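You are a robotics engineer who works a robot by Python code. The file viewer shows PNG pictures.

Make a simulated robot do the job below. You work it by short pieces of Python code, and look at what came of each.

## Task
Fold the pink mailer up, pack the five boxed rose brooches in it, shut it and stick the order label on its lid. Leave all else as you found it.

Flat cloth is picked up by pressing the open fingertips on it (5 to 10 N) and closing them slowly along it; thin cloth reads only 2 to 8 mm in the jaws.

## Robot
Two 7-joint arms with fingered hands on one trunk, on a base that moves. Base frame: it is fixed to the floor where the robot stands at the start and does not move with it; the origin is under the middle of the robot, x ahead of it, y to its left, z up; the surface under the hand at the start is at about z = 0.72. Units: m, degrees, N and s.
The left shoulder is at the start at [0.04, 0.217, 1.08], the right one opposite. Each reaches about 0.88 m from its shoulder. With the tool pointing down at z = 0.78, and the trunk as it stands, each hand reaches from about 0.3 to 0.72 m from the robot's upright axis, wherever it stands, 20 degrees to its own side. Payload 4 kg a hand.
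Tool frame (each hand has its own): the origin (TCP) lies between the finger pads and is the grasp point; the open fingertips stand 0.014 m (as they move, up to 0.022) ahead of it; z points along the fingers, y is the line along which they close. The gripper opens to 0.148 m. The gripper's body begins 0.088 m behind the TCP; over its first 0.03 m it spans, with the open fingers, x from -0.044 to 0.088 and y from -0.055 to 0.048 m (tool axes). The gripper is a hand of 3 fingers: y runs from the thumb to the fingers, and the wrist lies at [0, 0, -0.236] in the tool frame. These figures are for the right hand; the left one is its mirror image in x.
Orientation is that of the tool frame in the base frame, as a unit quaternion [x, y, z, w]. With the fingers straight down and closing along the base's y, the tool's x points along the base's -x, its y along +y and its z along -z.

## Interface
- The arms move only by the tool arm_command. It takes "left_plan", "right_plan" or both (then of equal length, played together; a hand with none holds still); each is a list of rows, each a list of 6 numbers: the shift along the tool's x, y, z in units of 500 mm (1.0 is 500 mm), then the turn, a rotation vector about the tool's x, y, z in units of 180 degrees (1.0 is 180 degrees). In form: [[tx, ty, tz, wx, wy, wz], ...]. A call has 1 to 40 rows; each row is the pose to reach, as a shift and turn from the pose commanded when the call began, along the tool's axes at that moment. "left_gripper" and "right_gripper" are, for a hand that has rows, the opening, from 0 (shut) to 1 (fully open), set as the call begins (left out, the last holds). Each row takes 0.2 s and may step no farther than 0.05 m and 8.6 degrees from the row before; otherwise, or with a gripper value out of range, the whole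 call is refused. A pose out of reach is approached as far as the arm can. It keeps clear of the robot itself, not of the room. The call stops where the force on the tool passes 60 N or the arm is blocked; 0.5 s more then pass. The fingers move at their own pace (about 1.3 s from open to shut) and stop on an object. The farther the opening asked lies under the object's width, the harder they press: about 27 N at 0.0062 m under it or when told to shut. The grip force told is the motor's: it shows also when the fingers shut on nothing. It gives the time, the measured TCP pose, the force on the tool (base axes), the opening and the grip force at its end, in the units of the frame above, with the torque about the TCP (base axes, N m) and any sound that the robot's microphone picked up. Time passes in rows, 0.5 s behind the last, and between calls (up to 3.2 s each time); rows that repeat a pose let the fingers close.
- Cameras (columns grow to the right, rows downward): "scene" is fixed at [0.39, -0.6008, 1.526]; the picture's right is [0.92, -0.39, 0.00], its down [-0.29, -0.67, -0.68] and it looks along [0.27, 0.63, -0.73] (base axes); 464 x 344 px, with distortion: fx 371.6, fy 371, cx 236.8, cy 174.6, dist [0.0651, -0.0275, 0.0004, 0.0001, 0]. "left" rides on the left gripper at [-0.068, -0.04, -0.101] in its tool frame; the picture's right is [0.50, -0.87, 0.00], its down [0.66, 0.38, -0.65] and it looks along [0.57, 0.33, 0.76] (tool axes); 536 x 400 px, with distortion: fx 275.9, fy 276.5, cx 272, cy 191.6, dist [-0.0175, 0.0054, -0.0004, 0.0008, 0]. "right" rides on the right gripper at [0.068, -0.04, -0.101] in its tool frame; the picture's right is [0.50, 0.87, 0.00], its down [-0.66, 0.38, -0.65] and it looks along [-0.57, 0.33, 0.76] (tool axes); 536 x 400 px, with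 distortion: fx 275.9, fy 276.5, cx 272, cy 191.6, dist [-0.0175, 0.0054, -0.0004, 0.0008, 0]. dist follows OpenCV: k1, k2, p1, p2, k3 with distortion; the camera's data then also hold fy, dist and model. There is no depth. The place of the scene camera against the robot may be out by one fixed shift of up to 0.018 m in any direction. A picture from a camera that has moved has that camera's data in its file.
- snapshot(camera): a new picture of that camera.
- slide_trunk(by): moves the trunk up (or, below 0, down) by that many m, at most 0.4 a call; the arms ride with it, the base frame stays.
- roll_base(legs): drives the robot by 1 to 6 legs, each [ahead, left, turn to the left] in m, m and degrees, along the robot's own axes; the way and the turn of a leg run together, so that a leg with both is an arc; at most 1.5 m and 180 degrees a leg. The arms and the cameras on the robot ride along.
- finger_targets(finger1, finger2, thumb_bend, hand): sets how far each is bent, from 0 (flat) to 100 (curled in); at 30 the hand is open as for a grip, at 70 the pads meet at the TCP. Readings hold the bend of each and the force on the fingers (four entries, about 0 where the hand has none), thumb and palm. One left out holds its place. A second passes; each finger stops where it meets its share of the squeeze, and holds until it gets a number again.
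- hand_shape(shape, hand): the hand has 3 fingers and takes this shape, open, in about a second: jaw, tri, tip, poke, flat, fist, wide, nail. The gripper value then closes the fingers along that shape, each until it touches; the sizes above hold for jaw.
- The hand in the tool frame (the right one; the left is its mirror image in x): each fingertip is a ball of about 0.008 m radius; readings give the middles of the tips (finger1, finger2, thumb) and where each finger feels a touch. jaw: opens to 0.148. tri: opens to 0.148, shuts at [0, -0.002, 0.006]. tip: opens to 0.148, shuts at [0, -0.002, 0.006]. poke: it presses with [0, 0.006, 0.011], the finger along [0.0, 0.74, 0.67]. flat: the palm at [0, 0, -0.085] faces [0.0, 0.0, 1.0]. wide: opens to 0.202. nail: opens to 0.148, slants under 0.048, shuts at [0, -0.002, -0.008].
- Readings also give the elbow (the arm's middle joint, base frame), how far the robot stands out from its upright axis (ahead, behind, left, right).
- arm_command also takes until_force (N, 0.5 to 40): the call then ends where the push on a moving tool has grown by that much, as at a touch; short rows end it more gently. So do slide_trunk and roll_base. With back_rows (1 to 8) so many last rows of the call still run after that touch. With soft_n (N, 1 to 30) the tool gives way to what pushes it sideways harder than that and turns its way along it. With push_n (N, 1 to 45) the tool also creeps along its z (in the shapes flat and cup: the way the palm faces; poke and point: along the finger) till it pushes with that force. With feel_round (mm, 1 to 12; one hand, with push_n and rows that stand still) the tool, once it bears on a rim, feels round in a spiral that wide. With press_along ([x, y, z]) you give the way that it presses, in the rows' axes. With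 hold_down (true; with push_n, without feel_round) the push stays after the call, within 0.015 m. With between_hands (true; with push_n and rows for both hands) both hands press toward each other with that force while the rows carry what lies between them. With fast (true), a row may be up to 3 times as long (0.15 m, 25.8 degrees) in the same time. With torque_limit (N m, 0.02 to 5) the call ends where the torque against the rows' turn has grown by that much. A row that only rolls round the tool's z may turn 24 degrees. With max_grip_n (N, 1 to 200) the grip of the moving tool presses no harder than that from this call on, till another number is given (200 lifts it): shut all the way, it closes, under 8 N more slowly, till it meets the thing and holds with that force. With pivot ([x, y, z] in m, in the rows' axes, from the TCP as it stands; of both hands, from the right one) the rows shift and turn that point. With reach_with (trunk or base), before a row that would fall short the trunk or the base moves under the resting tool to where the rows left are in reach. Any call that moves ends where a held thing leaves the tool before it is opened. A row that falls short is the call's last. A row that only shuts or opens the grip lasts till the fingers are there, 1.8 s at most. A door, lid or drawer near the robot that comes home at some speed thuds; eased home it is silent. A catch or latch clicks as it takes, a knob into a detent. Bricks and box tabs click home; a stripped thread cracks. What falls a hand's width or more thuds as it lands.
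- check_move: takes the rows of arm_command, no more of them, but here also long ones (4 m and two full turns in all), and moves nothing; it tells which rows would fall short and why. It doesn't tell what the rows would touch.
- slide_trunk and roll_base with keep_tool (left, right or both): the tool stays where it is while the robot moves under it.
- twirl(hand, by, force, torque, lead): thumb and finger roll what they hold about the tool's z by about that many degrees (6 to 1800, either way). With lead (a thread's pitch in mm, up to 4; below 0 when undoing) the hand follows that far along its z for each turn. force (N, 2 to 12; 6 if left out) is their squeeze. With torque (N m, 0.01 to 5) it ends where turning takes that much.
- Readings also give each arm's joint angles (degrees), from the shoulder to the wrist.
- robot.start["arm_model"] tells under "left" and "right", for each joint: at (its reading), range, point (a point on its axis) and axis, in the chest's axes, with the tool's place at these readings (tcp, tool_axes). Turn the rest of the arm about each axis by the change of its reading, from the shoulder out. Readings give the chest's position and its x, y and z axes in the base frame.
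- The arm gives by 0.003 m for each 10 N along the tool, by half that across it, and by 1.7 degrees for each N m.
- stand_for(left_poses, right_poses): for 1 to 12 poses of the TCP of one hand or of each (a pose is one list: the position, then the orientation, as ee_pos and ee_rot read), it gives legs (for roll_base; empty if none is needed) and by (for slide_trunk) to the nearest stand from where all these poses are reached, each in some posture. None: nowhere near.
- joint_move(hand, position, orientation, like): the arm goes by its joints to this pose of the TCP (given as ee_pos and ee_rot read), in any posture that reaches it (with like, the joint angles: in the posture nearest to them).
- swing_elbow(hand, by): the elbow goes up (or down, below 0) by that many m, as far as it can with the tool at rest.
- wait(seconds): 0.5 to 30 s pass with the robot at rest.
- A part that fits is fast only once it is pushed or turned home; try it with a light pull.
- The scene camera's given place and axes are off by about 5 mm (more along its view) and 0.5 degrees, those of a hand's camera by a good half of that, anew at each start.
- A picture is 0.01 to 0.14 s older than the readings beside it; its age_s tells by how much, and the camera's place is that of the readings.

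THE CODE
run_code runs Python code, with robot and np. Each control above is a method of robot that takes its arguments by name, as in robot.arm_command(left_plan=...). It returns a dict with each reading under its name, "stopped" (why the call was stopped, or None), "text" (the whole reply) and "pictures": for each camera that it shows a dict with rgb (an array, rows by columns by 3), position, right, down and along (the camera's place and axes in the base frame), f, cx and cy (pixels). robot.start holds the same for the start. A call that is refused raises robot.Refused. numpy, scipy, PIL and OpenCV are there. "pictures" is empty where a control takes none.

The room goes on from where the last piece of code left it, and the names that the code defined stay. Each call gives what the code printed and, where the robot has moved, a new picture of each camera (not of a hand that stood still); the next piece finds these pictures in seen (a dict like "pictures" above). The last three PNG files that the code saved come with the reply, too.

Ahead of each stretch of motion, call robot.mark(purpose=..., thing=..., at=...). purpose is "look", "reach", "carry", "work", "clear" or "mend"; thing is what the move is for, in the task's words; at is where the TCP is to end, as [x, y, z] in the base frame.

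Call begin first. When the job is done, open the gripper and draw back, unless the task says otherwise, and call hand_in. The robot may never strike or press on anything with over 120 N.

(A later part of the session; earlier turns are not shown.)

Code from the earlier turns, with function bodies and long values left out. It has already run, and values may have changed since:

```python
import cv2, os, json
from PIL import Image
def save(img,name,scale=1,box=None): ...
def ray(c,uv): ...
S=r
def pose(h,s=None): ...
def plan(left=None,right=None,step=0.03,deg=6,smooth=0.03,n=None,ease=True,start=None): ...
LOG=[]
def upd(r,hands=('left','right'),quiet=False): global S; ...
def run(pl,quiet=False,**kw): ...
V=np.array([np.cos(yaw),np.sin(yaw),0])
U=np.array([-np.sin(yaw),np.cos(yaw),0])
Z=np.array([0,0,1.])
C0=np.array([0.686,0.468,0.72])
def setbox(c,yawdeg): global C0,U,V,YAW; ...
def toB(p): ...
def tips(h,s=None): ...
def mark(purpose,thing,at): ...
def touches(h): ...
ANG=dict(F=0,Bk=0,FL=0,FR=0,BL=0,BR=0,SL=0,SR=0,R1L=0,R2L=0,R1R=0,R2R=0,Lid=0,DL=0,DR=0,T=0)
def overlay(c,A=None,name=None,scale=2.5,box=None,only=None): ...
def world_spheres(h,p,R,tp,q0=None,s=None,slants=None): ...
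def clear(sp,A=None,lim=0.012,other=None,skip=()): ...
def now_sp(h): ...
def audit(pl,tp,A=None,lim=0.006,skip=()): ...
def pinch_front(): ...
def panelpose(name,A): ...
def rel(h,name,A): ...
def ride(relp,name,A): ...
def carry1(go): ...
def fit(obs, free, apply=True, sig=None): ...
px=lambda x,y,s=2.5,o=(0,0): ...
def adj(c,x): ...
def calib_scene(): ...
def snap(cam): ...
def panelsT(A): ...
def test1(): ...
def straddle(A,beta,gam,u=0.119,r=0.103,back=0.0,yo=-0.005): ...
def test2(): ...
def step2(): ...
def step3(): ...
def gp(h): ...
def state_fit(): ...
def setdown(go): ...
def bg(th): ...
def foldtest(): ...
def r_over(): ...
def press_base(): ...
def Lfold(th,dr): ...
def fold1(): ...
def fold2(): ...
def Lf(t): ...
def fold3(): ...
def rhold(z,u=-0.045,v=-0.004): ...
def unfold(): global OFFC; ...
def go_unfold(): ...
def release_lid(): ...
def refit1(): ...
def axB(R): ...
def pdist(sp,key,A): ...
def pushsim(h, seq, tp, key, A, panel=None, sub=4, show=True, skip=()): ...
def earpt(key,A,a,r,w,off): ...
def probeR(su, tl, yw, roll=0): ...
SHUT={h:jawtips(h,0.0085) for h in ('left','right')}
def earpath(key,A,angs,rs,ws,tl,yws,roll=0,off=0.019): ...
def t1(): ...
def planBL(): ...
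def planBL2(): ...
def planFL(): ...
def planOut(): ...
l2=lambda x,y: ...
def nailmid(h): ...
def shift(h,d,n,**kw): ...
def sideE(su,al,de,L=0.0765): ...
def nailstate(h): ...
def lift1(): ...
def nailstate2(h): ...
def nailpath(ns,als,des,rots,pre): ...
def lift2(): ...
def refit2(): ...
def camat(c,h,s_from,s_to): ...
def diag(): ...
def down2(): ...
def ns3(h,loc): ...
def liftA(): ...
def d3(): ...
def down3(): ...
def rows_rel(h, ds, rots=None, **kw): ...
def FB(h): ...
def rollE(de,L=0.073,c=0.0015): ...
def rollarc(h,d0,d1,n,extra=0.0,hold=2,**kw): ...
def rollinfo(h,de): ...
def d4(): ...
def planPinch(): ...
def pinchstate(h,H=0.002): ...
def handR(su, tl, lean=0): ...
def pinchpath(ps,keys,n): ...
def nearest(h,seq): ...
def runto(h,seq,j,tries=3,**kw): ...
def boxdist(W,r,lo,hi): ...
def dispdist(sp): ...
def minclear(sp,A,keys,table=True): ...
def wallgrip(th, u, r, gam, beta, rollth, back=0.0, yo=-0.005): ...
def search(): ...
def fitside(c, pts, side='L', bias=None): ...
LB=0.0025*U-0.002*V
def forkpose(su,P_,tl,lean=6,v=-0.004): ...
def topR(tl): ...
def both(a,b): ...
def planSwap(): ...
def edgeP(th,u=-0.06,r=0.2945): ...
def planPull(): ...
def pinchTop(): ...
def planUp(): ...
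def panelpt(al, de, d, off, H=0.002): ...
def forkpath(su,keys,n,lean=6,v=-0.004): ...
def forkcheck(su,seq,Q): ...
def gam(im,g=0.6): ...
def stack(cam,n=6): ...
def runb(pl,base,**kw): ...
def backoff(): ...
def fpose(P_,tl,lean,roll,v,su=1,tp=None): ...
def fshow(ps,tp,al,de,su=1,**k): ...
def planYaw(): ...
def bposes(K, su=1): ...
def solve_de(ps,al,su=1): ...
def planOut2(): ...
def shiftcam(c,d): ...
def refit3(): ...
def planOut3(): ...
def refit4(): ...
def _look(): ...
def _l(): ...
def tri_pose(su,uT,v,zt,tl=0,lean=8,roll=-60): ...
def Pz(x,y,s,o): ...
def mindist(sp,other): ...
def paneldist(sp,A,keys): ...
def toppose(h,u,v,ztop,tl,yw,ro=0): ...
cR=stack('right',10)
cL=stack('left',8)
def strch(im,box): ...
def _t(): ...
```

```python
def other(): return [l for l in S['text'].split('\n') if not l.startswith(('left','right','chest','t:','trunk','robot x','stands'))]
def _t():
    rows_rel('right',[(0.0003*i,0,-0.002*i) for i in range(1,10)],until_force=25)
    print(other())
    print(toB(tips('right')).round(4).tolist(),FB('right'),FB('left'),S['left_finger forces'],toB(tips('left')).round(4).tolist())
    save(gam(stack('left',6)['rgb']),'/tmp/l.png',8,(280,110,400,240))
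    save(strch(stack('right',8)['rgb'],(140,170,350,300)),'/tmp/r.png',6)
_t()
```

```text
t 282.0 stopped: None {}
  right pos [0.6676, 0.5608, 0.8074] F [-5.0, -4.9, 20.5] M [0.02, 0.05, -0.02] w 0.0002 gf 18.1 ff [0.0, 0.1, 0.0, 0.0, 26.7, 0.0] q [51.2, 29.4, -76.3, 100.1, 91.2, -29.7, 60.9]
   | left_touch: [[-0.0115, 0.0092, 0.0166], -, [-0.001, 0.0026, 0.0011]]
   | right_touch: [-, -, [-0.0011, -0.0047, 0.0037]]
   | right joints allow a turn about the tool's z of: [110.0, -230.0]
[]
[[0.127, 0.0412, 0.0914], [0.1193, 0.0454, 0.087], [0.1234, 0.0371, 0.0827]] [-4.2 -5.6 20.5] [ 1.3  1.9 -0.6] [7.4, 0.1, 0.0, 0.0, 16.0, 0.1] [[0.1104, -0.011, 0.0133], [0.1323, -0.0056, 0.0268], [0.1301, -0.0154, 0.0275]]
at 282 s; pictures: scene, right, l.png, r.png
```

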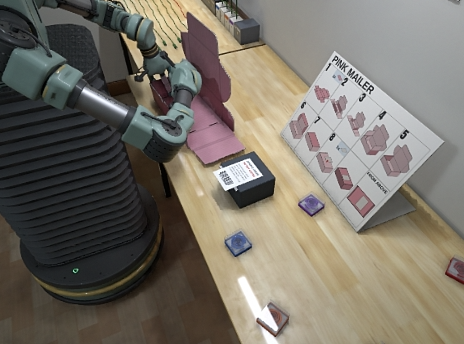

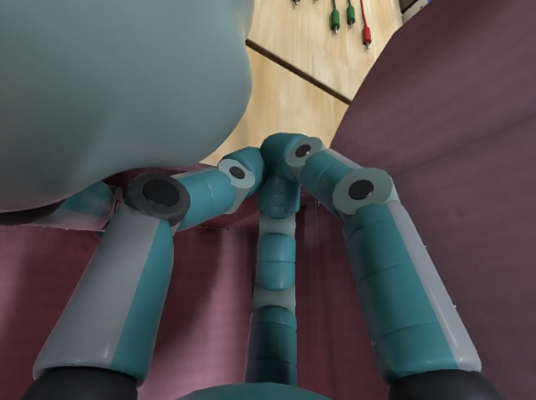

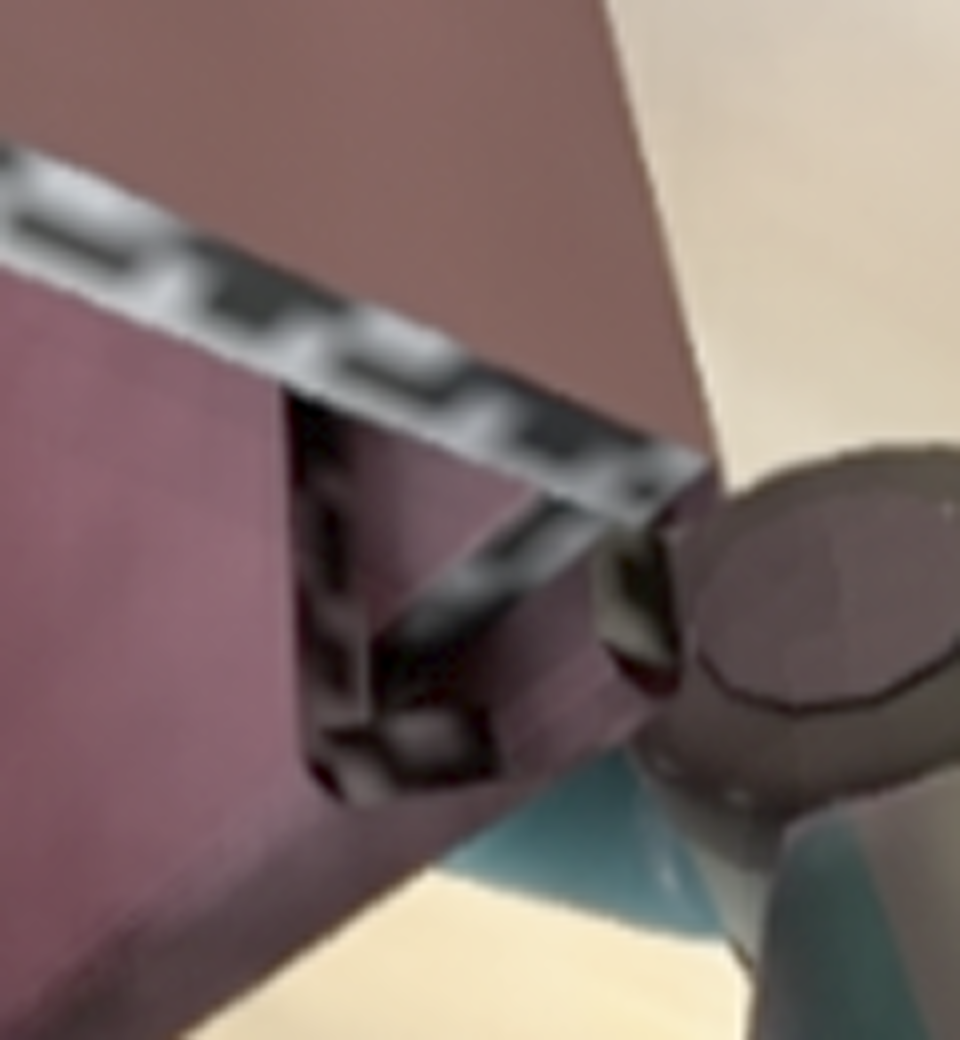

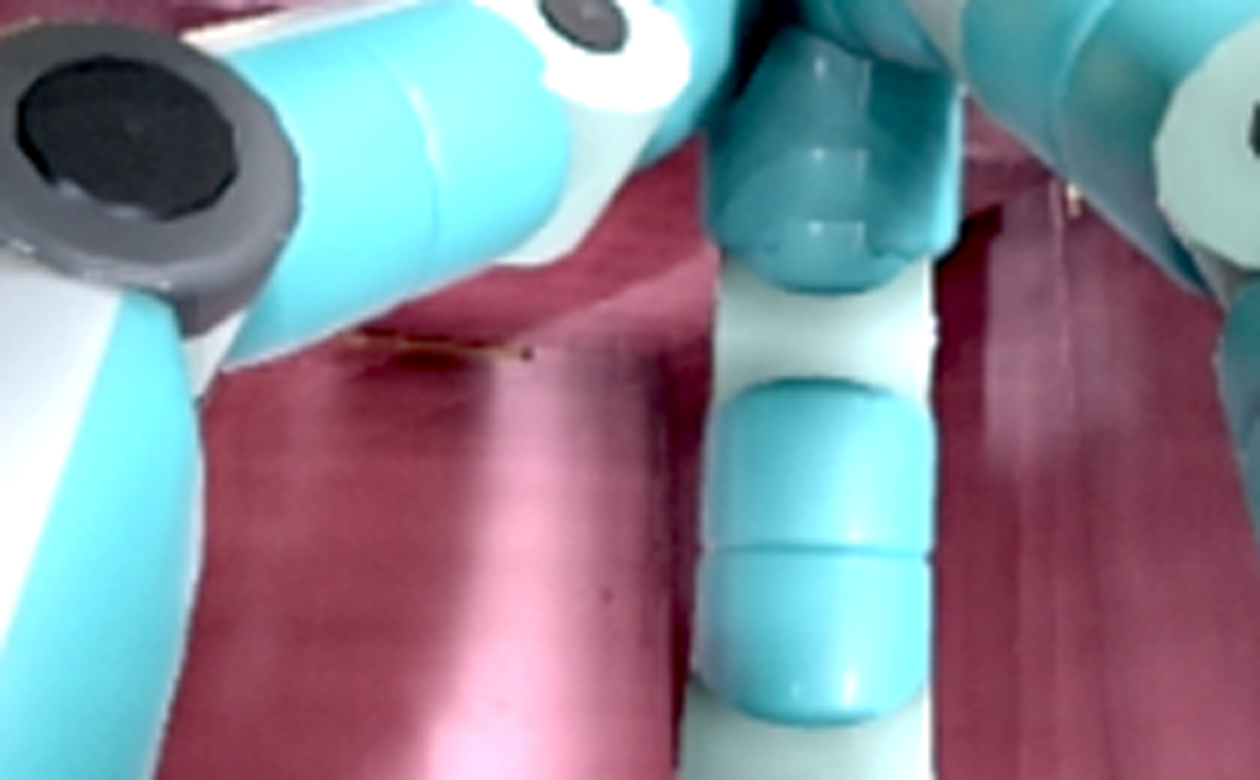

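```python
def _t():
    rows_rel('right',[(-0.001,-0.001,0.007),(-0.004,-0.002,0.014),(-0.008,-0.002,0.017),(-0.011,-0.002,0.016),(-0.011,-0.002,0.013)],max_grip_n=200)
    print(other()); print(toB(tips('right')).round(4).tolist(),FB('right'))
    if S['stopped']: return
    rows_rel('right',[(0,0,-0.002*i) for i in range(1,15)],until_force=30)
    print(other())
    print(toB(tips('right')).round(4).tolist(),FB('right'),FB('left'),S['left_finger forces'],toB(tips('left')).round(4).tolist())
    save(gam(stack('left',6)['rgb']),'/tmp/l.png',8,(280,110,400,240))
    save(strch(stack('right',8)['rgb'],(140,170,350,300)),'/tmp/r.png',6)
_t()
```

```text
t 283.0 stopped: stopped in row 4 (left hand): the held thing left the tool; the commanded pose is now the measured one {}
  right pos [0.6661, 0.5592, 0.8094] F [0.3, -0.4, 3.3] M [0.0, 0.01, -0.04] w 0.0002 gf 26.8 ff [0.0, 0.0, 0.0, 0.1, 0.0, 0.0] q [51.6, 29.8, -76.5, 101.2, 89.8, -30.3, 63.4]
   | left_touch: [[-0.0122, 0.0094, 0.0155], -, -]
   | right joints allow a turn about the tool's z of: [110.0, -230.0]
   | stopped in row 4 (left hand): the held thing left the tool; the commanded pose is now the measured one
['stopped in row 4 (left hand): the held thing left the tool; the commanded pose is now the measured one']
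[[0.1256, 0.039, 0.0931], [0.1175, 0.045, 0.0906], [0.1201, 0.0362, 0.0857]] [-0.4  0.2  3.3]
at 283 s; pictures: scene
```

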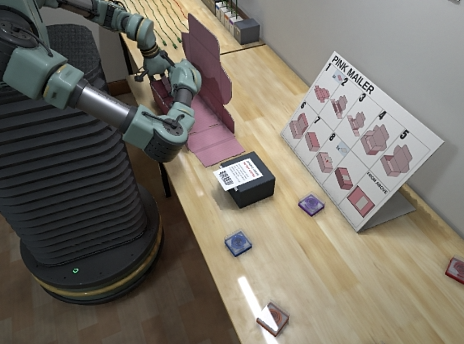

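```python
def _t():
    rows_rel('right',[(-0.002,0,0.002),(-0.004,0,0.002),(-0.005,0,0.0)]+[(-0.005,0,-0.002*i) for i in range(1,13)],until_force=30)
    print(other())
    print(toB(tips('right')).round(4).tolist(),FB('right'),FB('left'),S['left_finger forces'],toB(tips('left')).round(4).tolist())
    save(gam(stack('left',6)['rgb']),'/tmp/l.png',8,(280,110,400,240))
    save(strch(stack('right',8)['rgb'],(140,170,350,300)),'/tmp/r.png',6)
_t()
```

```text
t 286.4 stopped: stopped in row 14 (right hand): the force on the tool changed by as much as was asked; the commanded pose now lies on the row's line, as far along as the tool got {}
  right pos [0.6685, 0.5564, 0.808] F [-1.8, 0.8, 5.7] M [0.04, 0.0, 0.0] w 0.0002 gf 27.3 ff [0.0, 0.0, 0.2, 0.1, 0.1, 0.0] q [51.1, 30.2, -75.9, 100.6, 93.0, -29.8, 59.6]
   | left_touch: [[-0.0116, 0.0085, 0.0153], -, -]
   | right joints allow a turn about the tool's z of: [180.0, -230.0]
   | stopped in row 14 (right hand): the force on the tool changed by as much as was asked; the commanded pose now lies on the row's line, as far along as the tool got
["stopped in row 14 (right hand): the force on the tool changed by as much as was asked; the commanded pose now lies on the row's line, as far along as the tool got"]
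[[0.123, 0.0421, 0.0923], [0.1132, 0.0474, 0.09], [0.117, 0.0387, 0.0846]] [ 1.  -1.7  5.7] [0.4 0.2 0. ] [7.2, 0.0, 0.1, 0.1, 0.1, 0.0] [[0.1087, -0.0118, 0.012], [0.1312, -0.0055, 0.0251], [0.1291, -0.0152, 0.0259]]
at 286 s; pictures: scene, right, l.png, r.png
```

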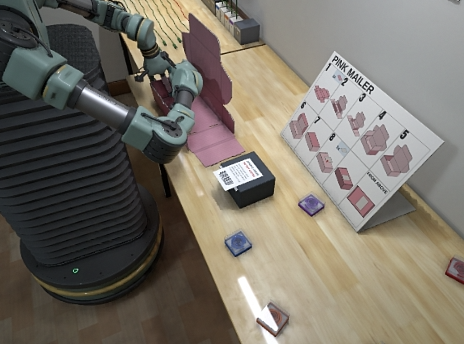

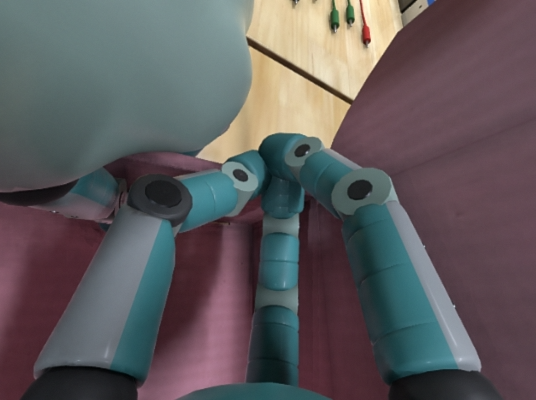

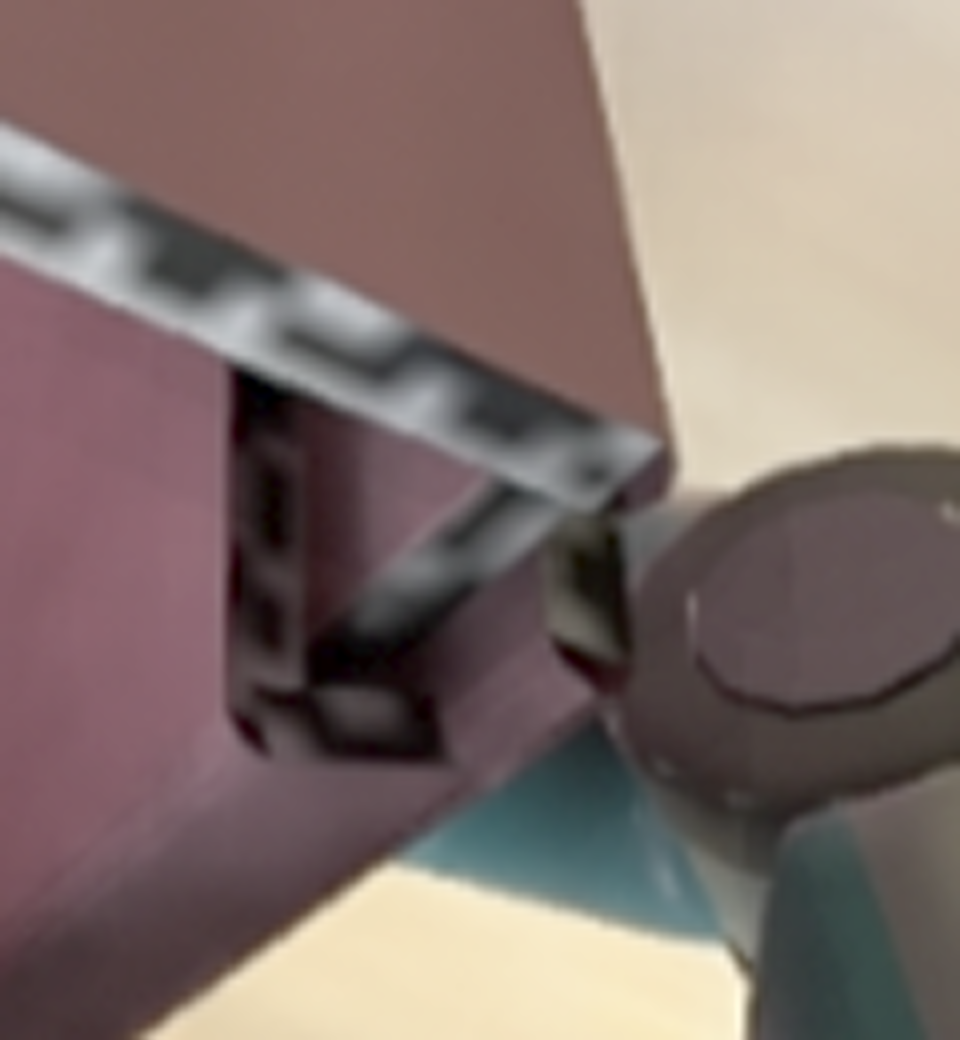

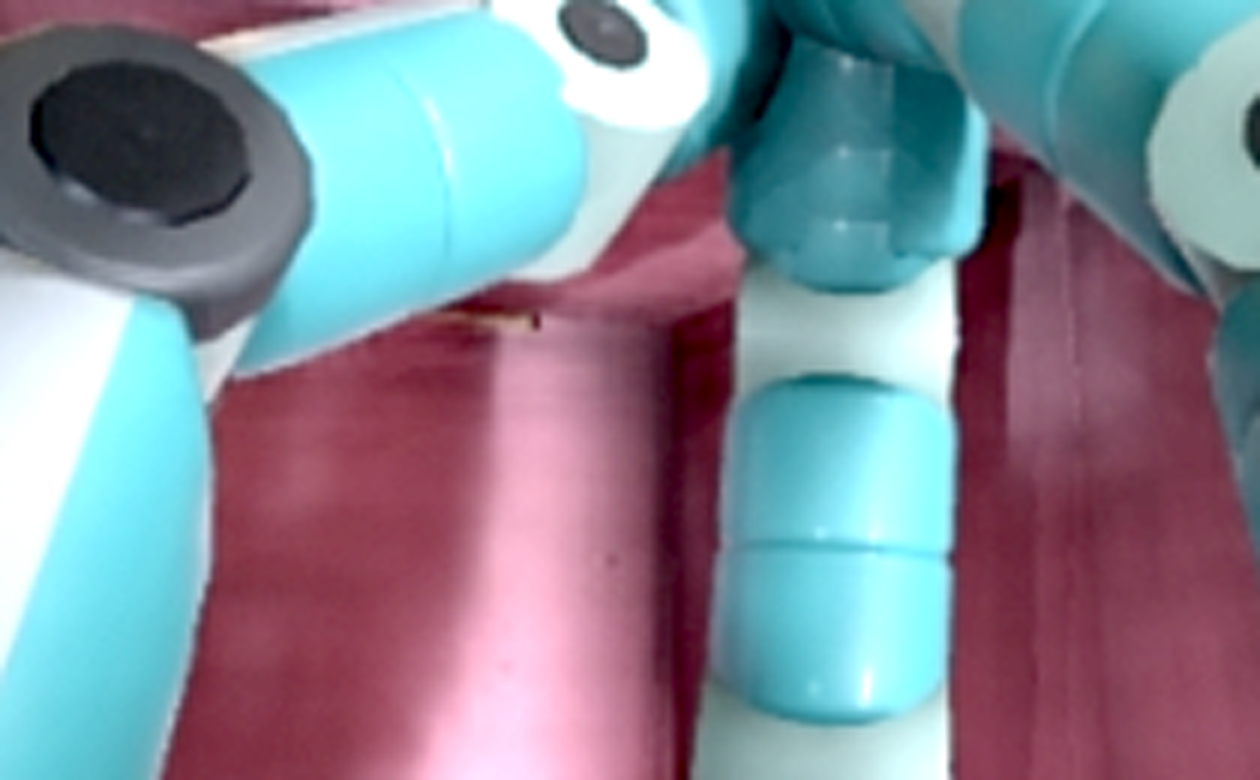

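```python
def _t():
    rows_rel('right',[(-0.00005*i,0,-0.003*i) for i in range(1,12)],until_force=38)
    print(other())
    print(toB(tips('right')).round(4).tolist(),FB('right'),FB('left'),S['left_finger forces'],toB(tips('left')).round(4).tolist())
    save(gam(stack('left',6)['rgb']),'/tmp/l.png',8,(280,110,400,240))
    save(strch(stack('right',8)['rgb'],(140,170,350,300)),'/tmp/r.png',6)
_t()
```

```text
t 288.9 stopped: stopped in row 10 (right hand): the force on the tool changed by as much as was asked; the commanded pose now lies on the row's line, as far along as the tool got {}
  right pos [0.6682, 0.5582, 0.806] F [-0.7, 0.1, 3.8] M [0.04, -0.02, 0.06] w 0.0002 gf 26.8 ff [0.0, 0.0, 0.1, 0.0, 0.1, 0.1] q [49.7, 29.9, -75.0, 99.6, 95.9, -29.0, 55.2]
   | left_touch: [[-0.0121, 0.0092, 0.015], -, -]
   | right joints allow a turn about the tool's z of: [180.0, -230.0]
   | stopped in row 10 (right hand): the force on the tool changed by as much as was asked; the commanded pose now lies on the row's line, as far along as the tool got
["stopped in row 10 (right hand): the force on the tool changed by as much as was asked; the commanded pose now lies on the row's line, as far along as the tool got"]
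[[0.12, 0.0274, 0.0856], [0.1139, 0.0451, 0.1], [0.1129, 0.0443, 0.0841]] [ 0.2 -0.7  3.8] [-1.3  0.8  2.1] [8.2, 0.1, 0.0, 0.0, 0.0, 0.0] [[0.1086, -0.0104, 0.0109], [0.1312, -0.0041, 0.0239], [0.1291, -0.0138, 0.0247]]
at 289 s; pictures: scene, l.png, r.png
```

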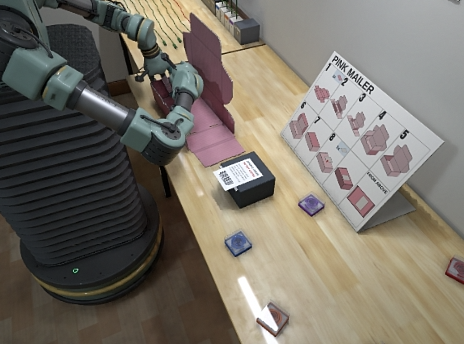

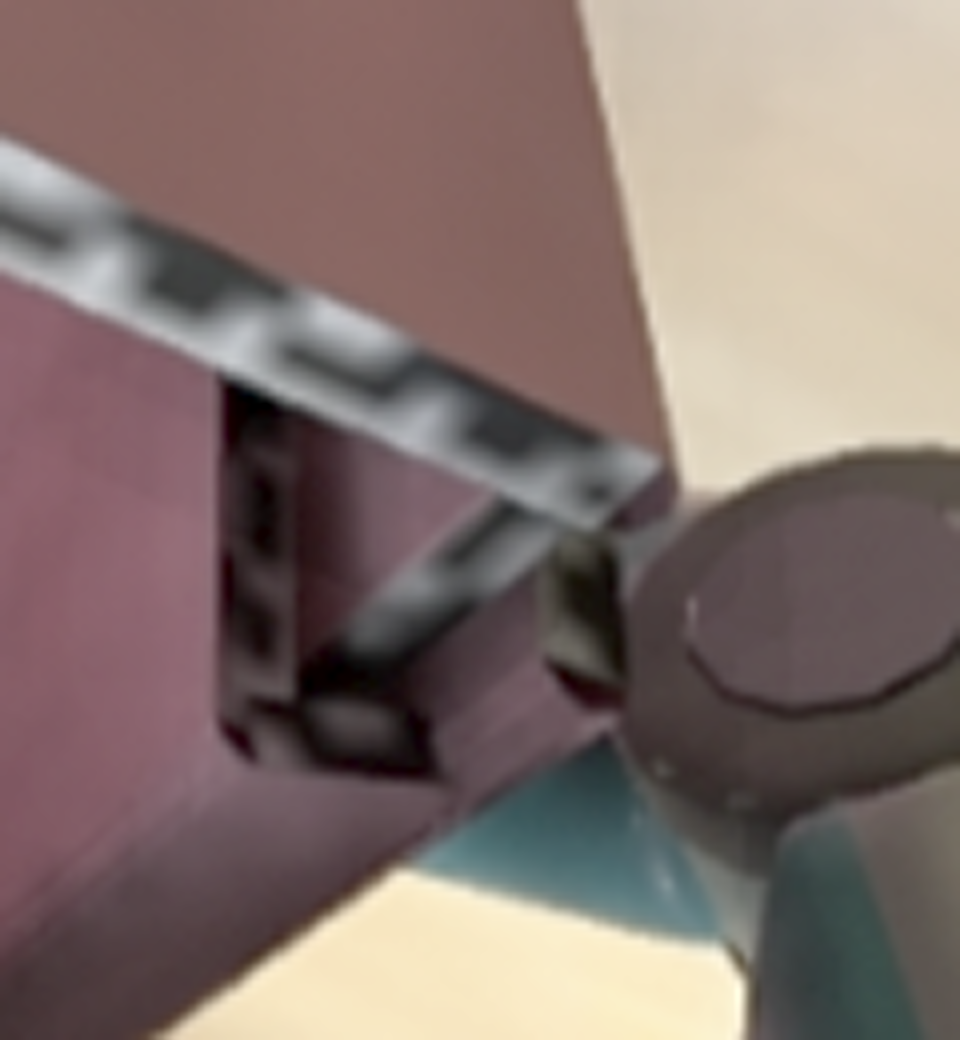

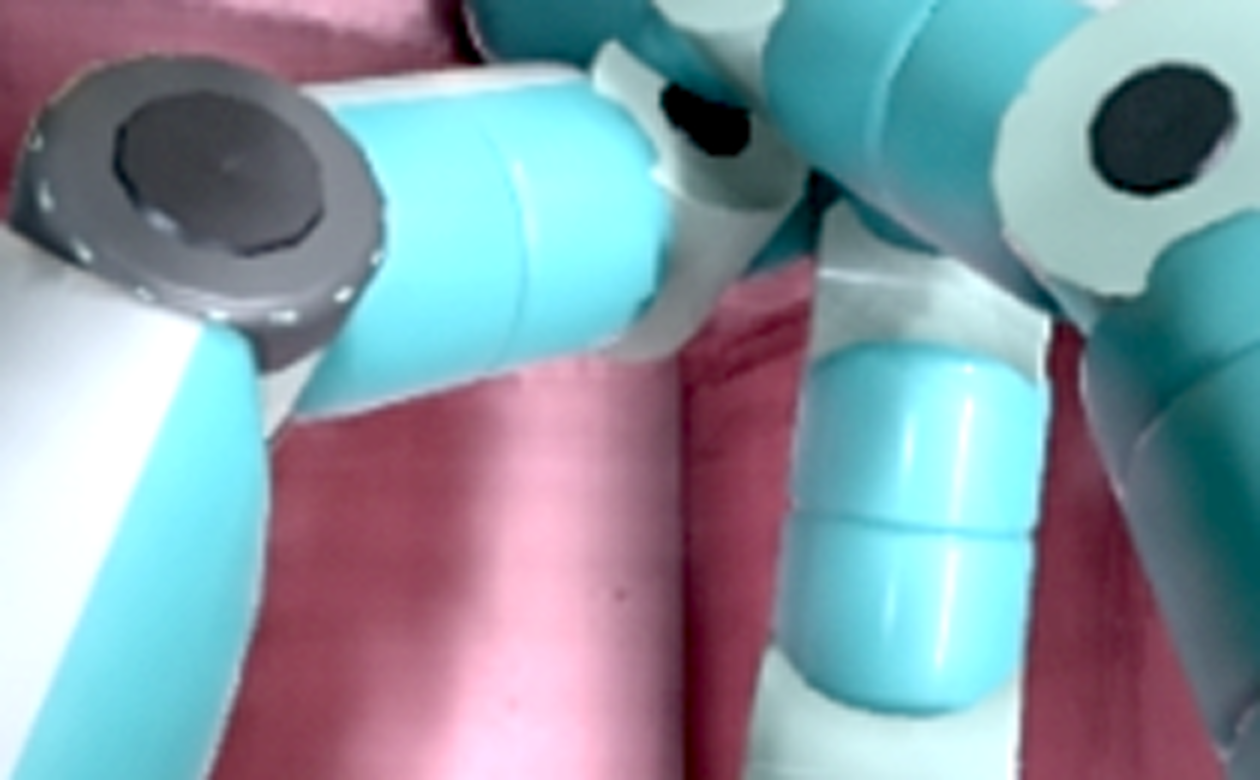

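```python
def _t():
    ks=set()
    for s in LOG: ks|=set(s.keys())
    print(sorted(k[:60] for k in ks))
    for s in LOG:
        t=s.get('text','')
        for w in ('click','sound','heard','thud','microph','snap'):
            if w in t: print(s['t'],[l for l in t.split('\n') if w in l])
    c=shiftcam(stack('left',8),LB)
    print(toB(np.array(c['position'])))
    a=lambda x,y:Pz(x,y,8,(280,110))
    # back-project the roll's end onto the plane v=-0.074
    def onv(uv,v):
        d=ray(c,[uv])[0]; o=np.array(c['position']); t=(v-(o-C0)@V)/(d@V); return toB(o+t*d)
    for nm,q,v in (('inner in',(295,700),-0.074),('inner out',(222,725),-0.074),('strip in a',(305,700),-0.074),('strip in b',(415,712),-0.074),('strip out a',(255,762),-0.074),('strip out b',(440,780),-0.074),('outer in',(550,665),-0.077),('outer out',(620,695),-0.077),('inner low in',(295,420),-0.074),('inner low out',(222,385),-0.074)):
        print(nm,onv(a(*q),v).round(4))
    save(gam(c['rgb']),'/tmp/l.png',2.5)
    save(gam(stack('right',4)['rgb']),'/tmp/r.png',2.5)
_t()
```

```text
['chest axes', 'chest position', "left joints allow a turn about the tool's z of", 'left_bend', 'left_ee_pos', 'left_ee_rot', 'left_elbow', 'left_finger forces', 'left_fingertips', 'left_force', 'left_gripper_force', 'left_gripper_width', 'left_joint angles', 'left_mean force', 'left_moment', 'left_shape', 'left_touch', "right joints allow a turn about the tool's z of", 'right_bend', 'right_ee_pos', 'right_ee_rot', 'right_elbow', 'right_finger forces', 'right_fingertips', 'right_force', 'right_gripper_force', 'right_gripper_width', 'right_joint angles', 'right_mean force', 'right_moment', 'right_shape', 'right_still pressing with', 'right_touch', 'robot x, y, heading', 'stands out', 'stopped', 'stopped in row 10 (left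 hand)', 'stopped in row 10 (right hand)', 'stopped in row 14 (right hand)', 'stopped in row 2 (left hand)', 'stopped in row 4 (left hand)', 'stopped in row 5 (left hand)', 'stopped in row 6 (left hand)', 'stopped in row 9 (left hand)', 't', 'text', 'trunk travel left (down, up)']
[ 0.0943 -0.1047  0.1083]
inner in [ 0.1134 -0.074   0.0811]
inner out [ 0.1117 -0.074   0.0825]
strip in a [ 0.1136 -0.074   0.081 ]
strip in b [ 0.1163 -0.074   0.0802]
strip out a [ 0.1125 -0.074   0.083 ]
strip out b [ 0.1169 -0.074   0.0817]
outer in [ 0.1174 -0.077   0.0804]
outer out [ 0.1191 -0.077   0.0804]
inner low in [ 0.1132 -0.074   0.0734]
inner low out [ 0.1113 -0.074   0.0733]
at 289 s; pictures: l.png, r.png
```

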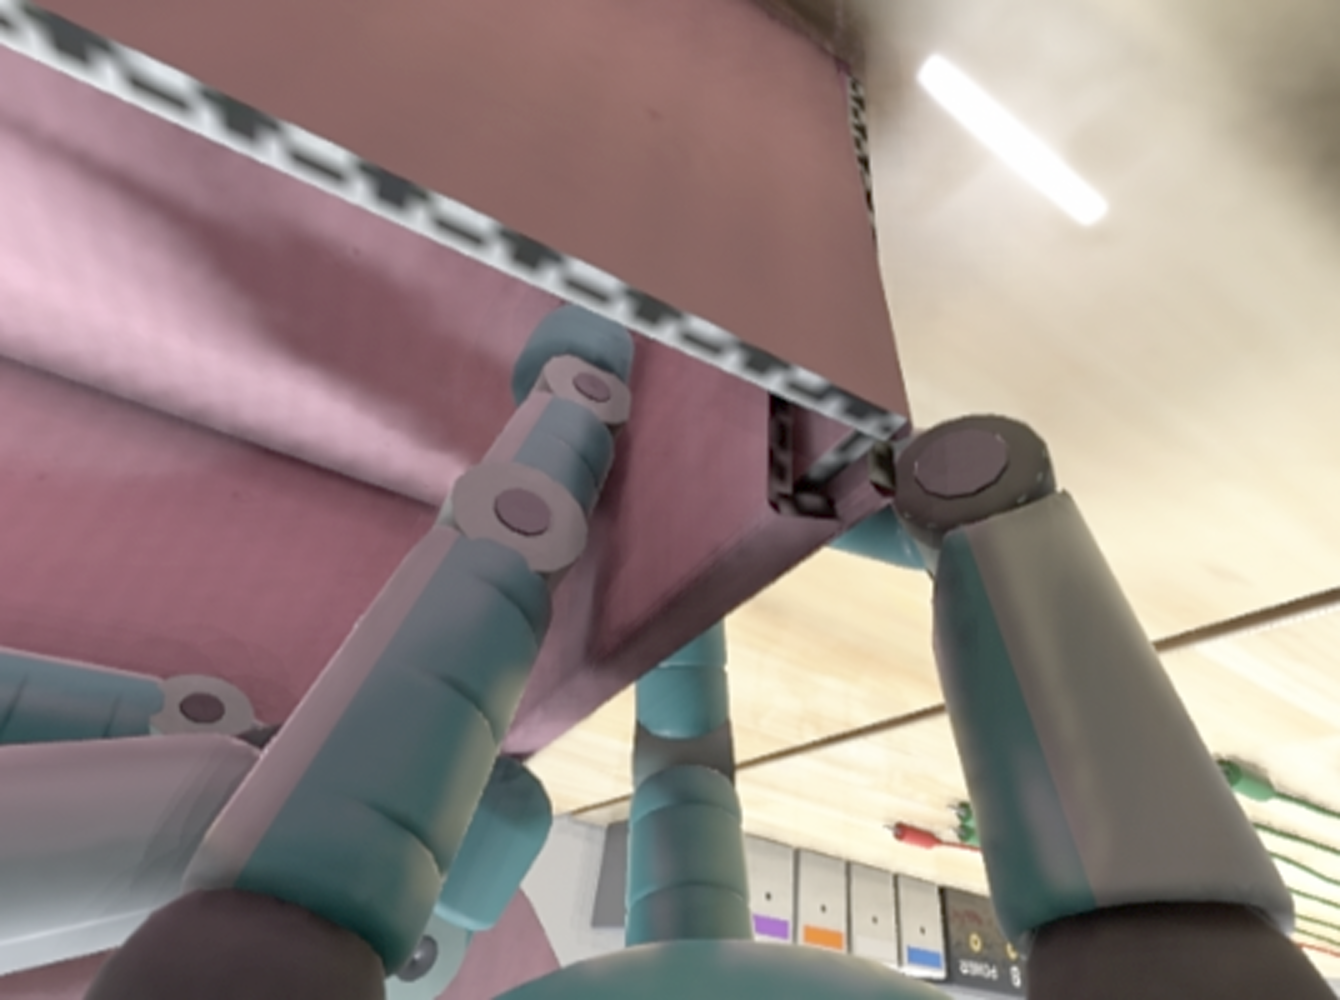

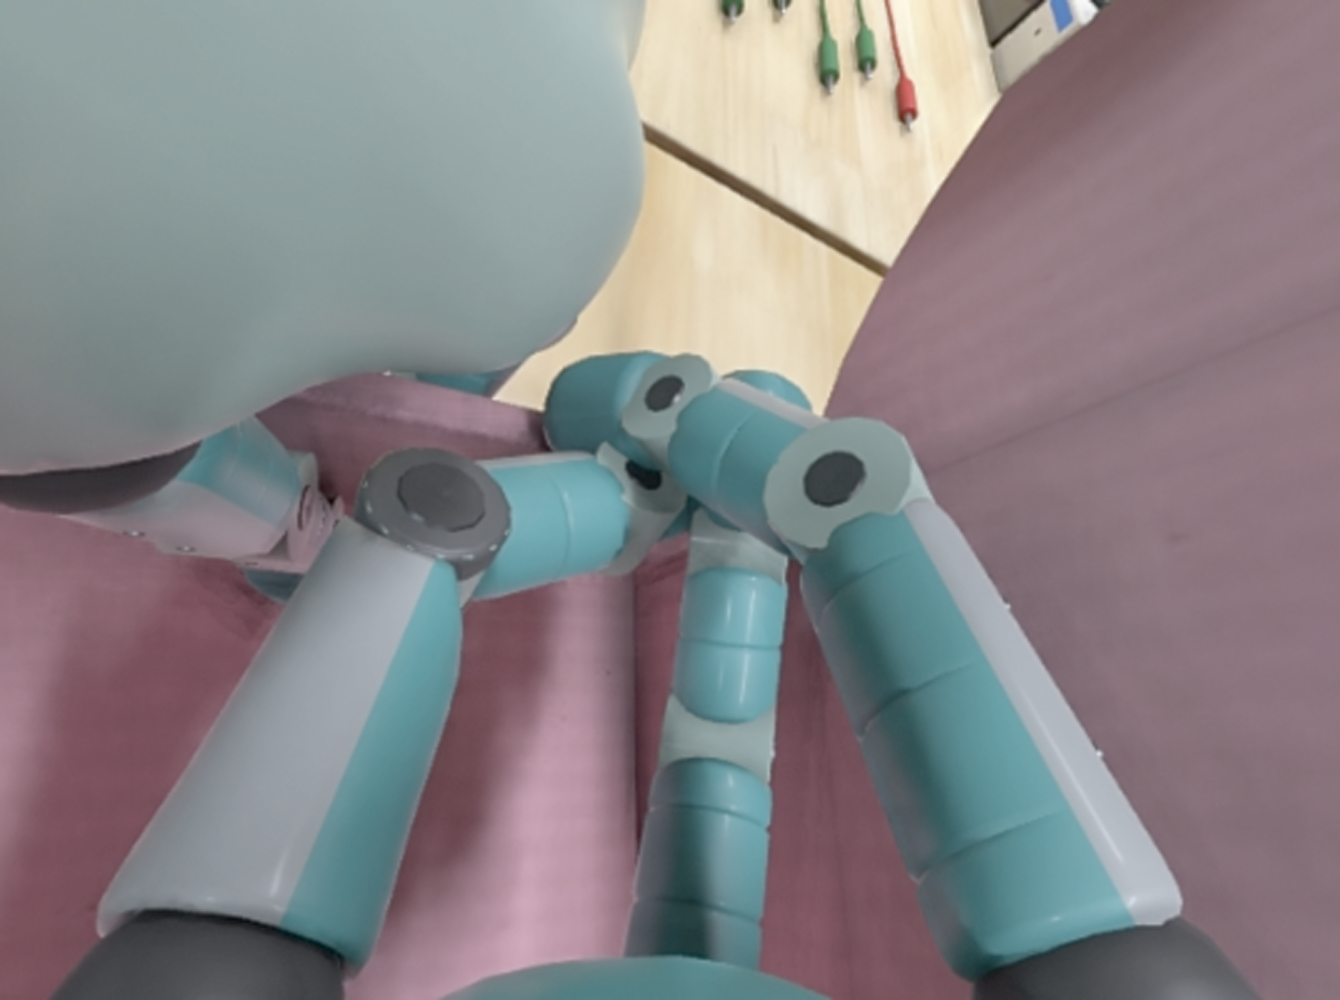

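```python
def _t():
    im=np.array(Image.open('/tmp/right.png'))
    a=cv2.resize(im[30:90,290:365],None,fx=8,fy=8,interpolation=cv2.INTER_CUBIC); b=cv2.resize(im[105:165,410:485],None,fx=8,fy=8,interpolation=cv2.INTER_CUBIC)
    Image.fromarray(np.concatenate([a,b],1)).save('/tmp/a.png')
    c=cR['rgb'][212:240,190:255].astype(float); c=np.clip((c-30)/90,0,1)*255
    Image.fromarray(cv2.resize(c.astype(np.uint8),None,fx=18,fy=18,interpolation=cv2.INTER_NEAREST)).save('/tmp/b.png')
    for x in (205,212,218,222,225): print(x,cR['rgb'][220:231,x].tolist())
_t()
```

```text
205 [[65, 73, 80], [48, 43, 49], [34, 21, 24], [44, 26, 26], [56, 35, 34], [51, 28, 29], [45, 21, 25], [45, 22, 26], [46, 22, 27], [47, 22, 27], [49, 24, 29]]
212 [[47, 23, 29], [45, 22, 27], [40, 19, 23], [35, 16, 18], [43, 25, 24], [46, 28, 27], [40, 22, 23], [38, 20, 24], [40, 21, 25], [45, 24, 29], [49, 26, 31]]
218 [[62, 31, 39], [54, 26, 34], [50, 25, 31], [43, 22, 25], [40, 23, 21], [77, 60, 55], [79, 62, 57], [73, 54, 55], [74, 52, 59], [76, 53, 61], [79, 55, 64]]
222 [[65, 35, 42], [58, 30, 37], [54, 28, 35], [57, 35, 40], [59, 39, 40], [67, 49, 47], [73, 55, 51], [78, 58, 59], [85, 63, 69], [86, 61, 70], [88, 62, 72]]
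225 [[67, 36, 44], [62, 33, 40], [64, 37, 45], [72, 47, 54], [66, 44, 49], [46, 27, 31], [37, 19, 22], [51, 32, 37], [77, 55, 62], [81, 56, 65], [83, 58, 67]]
at 289 s; pictures: a.png, b.png
```

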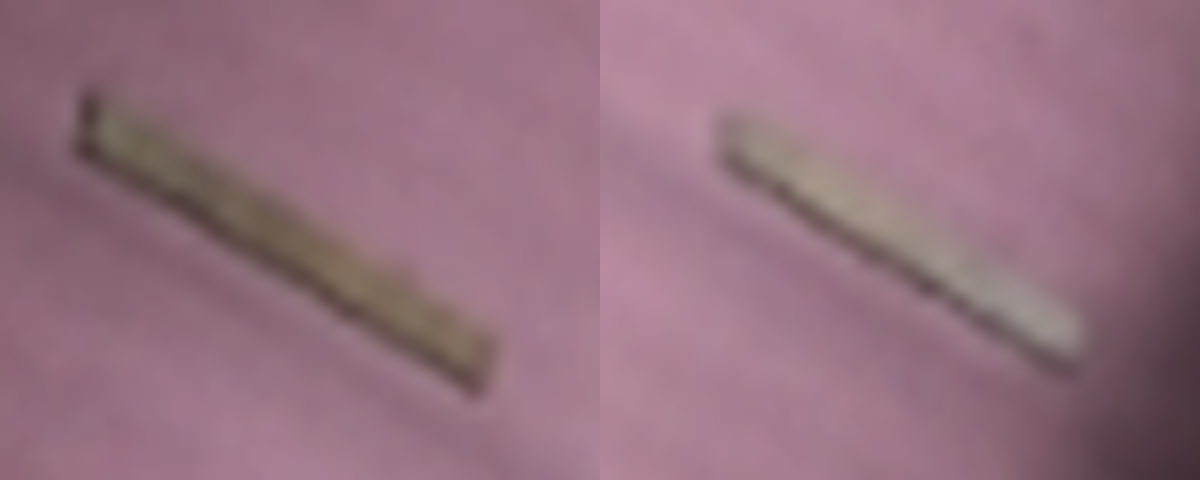

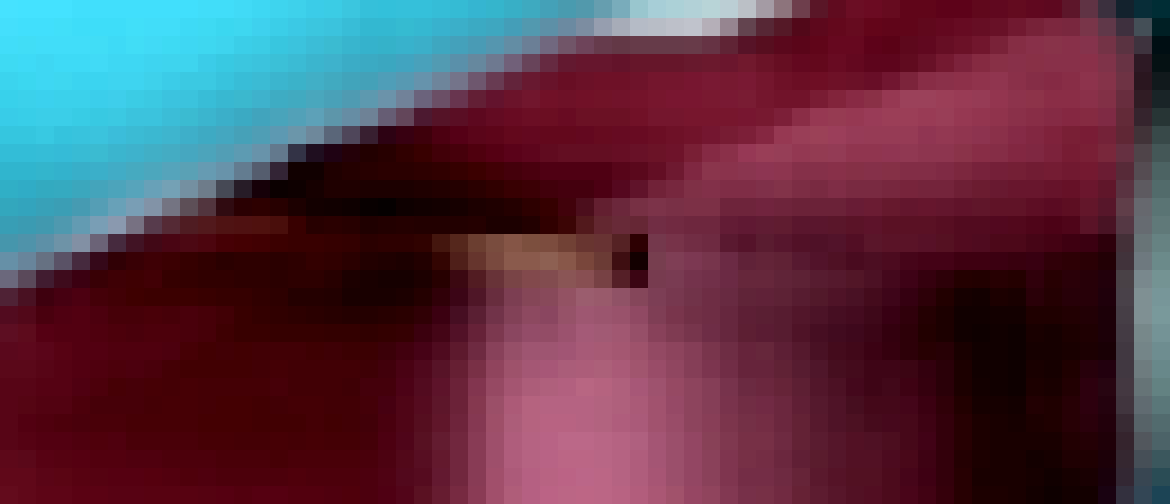

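```python
def _t():
    mark('mend','left inner wall of the pink mailer',pose('left')[0])
    upd(robot.finger_targets(finger1=63,finger2=68,thumb_bend=70,hand='left'),('left',))
    print(other(),S['left_bend'],toB(tips('left')).round(4).tolist(),FB('left'),FB('right'))
    upd(robot.finger_targets(finger1=61,finger2=82,thumb_bend=68,hand='right'),('right',))
    print(other(),S['right_bend'],toB(tips('right')).round(4).tolist(),FB('left'),FB('right'))
    print(S['left_bend'],S['left_finger forces'],toB(tips('left')).round(4).tolist())
    save(gam(stack('left',6)['rgb']),'/tmp/l.png',8,(280,110,400,240))
    c=stack('right',8)
    save(gam(c['rgb']),'/tmp/r2.png',2)
    save(strch(c['rgb'],(140,170,350,300)),'/tmp/r.png',6)
_t()
```

```text
t 290.6 stopped: None {}
  left pos [0.6111, 0.5662, 0.7478] F [0.8, 0.3, 2.8] M [-0.07, -0.03, 0.04] w 0.022 gf 0.8 ff [2.3, 0.0, 0.0, 0.0, 0.0, 0.0] q [49.6, 26.5, -70.2, 121.1, 93.9, -134.2, 103.6]
   | left_mean force: [0.34, 0.15, 1.74]
   | left_touch: [[-0.0355, 0.0116, 0.0241], -, -]
   | right_mean force: [-0.38, 0.02, 2.25]
[] [52.0, 68.0, 70.0] [[0.0976, -0.0156, 0.0085], [0.1339, -0.0026, 0.022], [0.1339, -0.0201, 0.0185]] [0.2 0.8 2.8] [ 0.4 -1.1  2.6]
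t 292.2 stopped: None {}
  right pos [0.669, 0.5569, 0.8048] F [1.6, -2.6, 2.3] M [-0.02, 0.04, -0.03] w 0.0145 gf 1.5 ff [0.0, 0.0, 0.0, 0.0, 3.6, 0.0] q [49.7, 30.1, -75.0, 99.7, 95.5, -29.0, 55.4]
   | left_mean force: [0.12, 0.82, 3.02]
   | left_touch: [[-0.0439, 0.0142, 0.0194], [0.0054, 0.0091, 0.0057], [-0.0053, -0.0043, 0.0056]]
   | right_mean force: [0.46, -0.76, 1.05]
   | right_touch: [-, -, [-0.0027, -0.0093, 0.0139]]
[] [61.0, 82.0, 69.0] [[0.1225, 0.0552, 0.1009], [0.1063, 0.0345, 0.0952], [0.1187, 0.0346, 0.0796]] [2.1 0.1 2.4] [-2.8  1.2  2.3]
[45.0, 68.0, 70.0] [1.6, 1.4, 0.1, 0.0, 1.7, 0.0] [[0.0829, -0.0213, 0.0085], [0.1368, -0.0045, 0.0232], [0.1343, -0.0214, 0.0183]]
at 292 s; pictures: scene, right, left, l.png, r2.png, r.png
```

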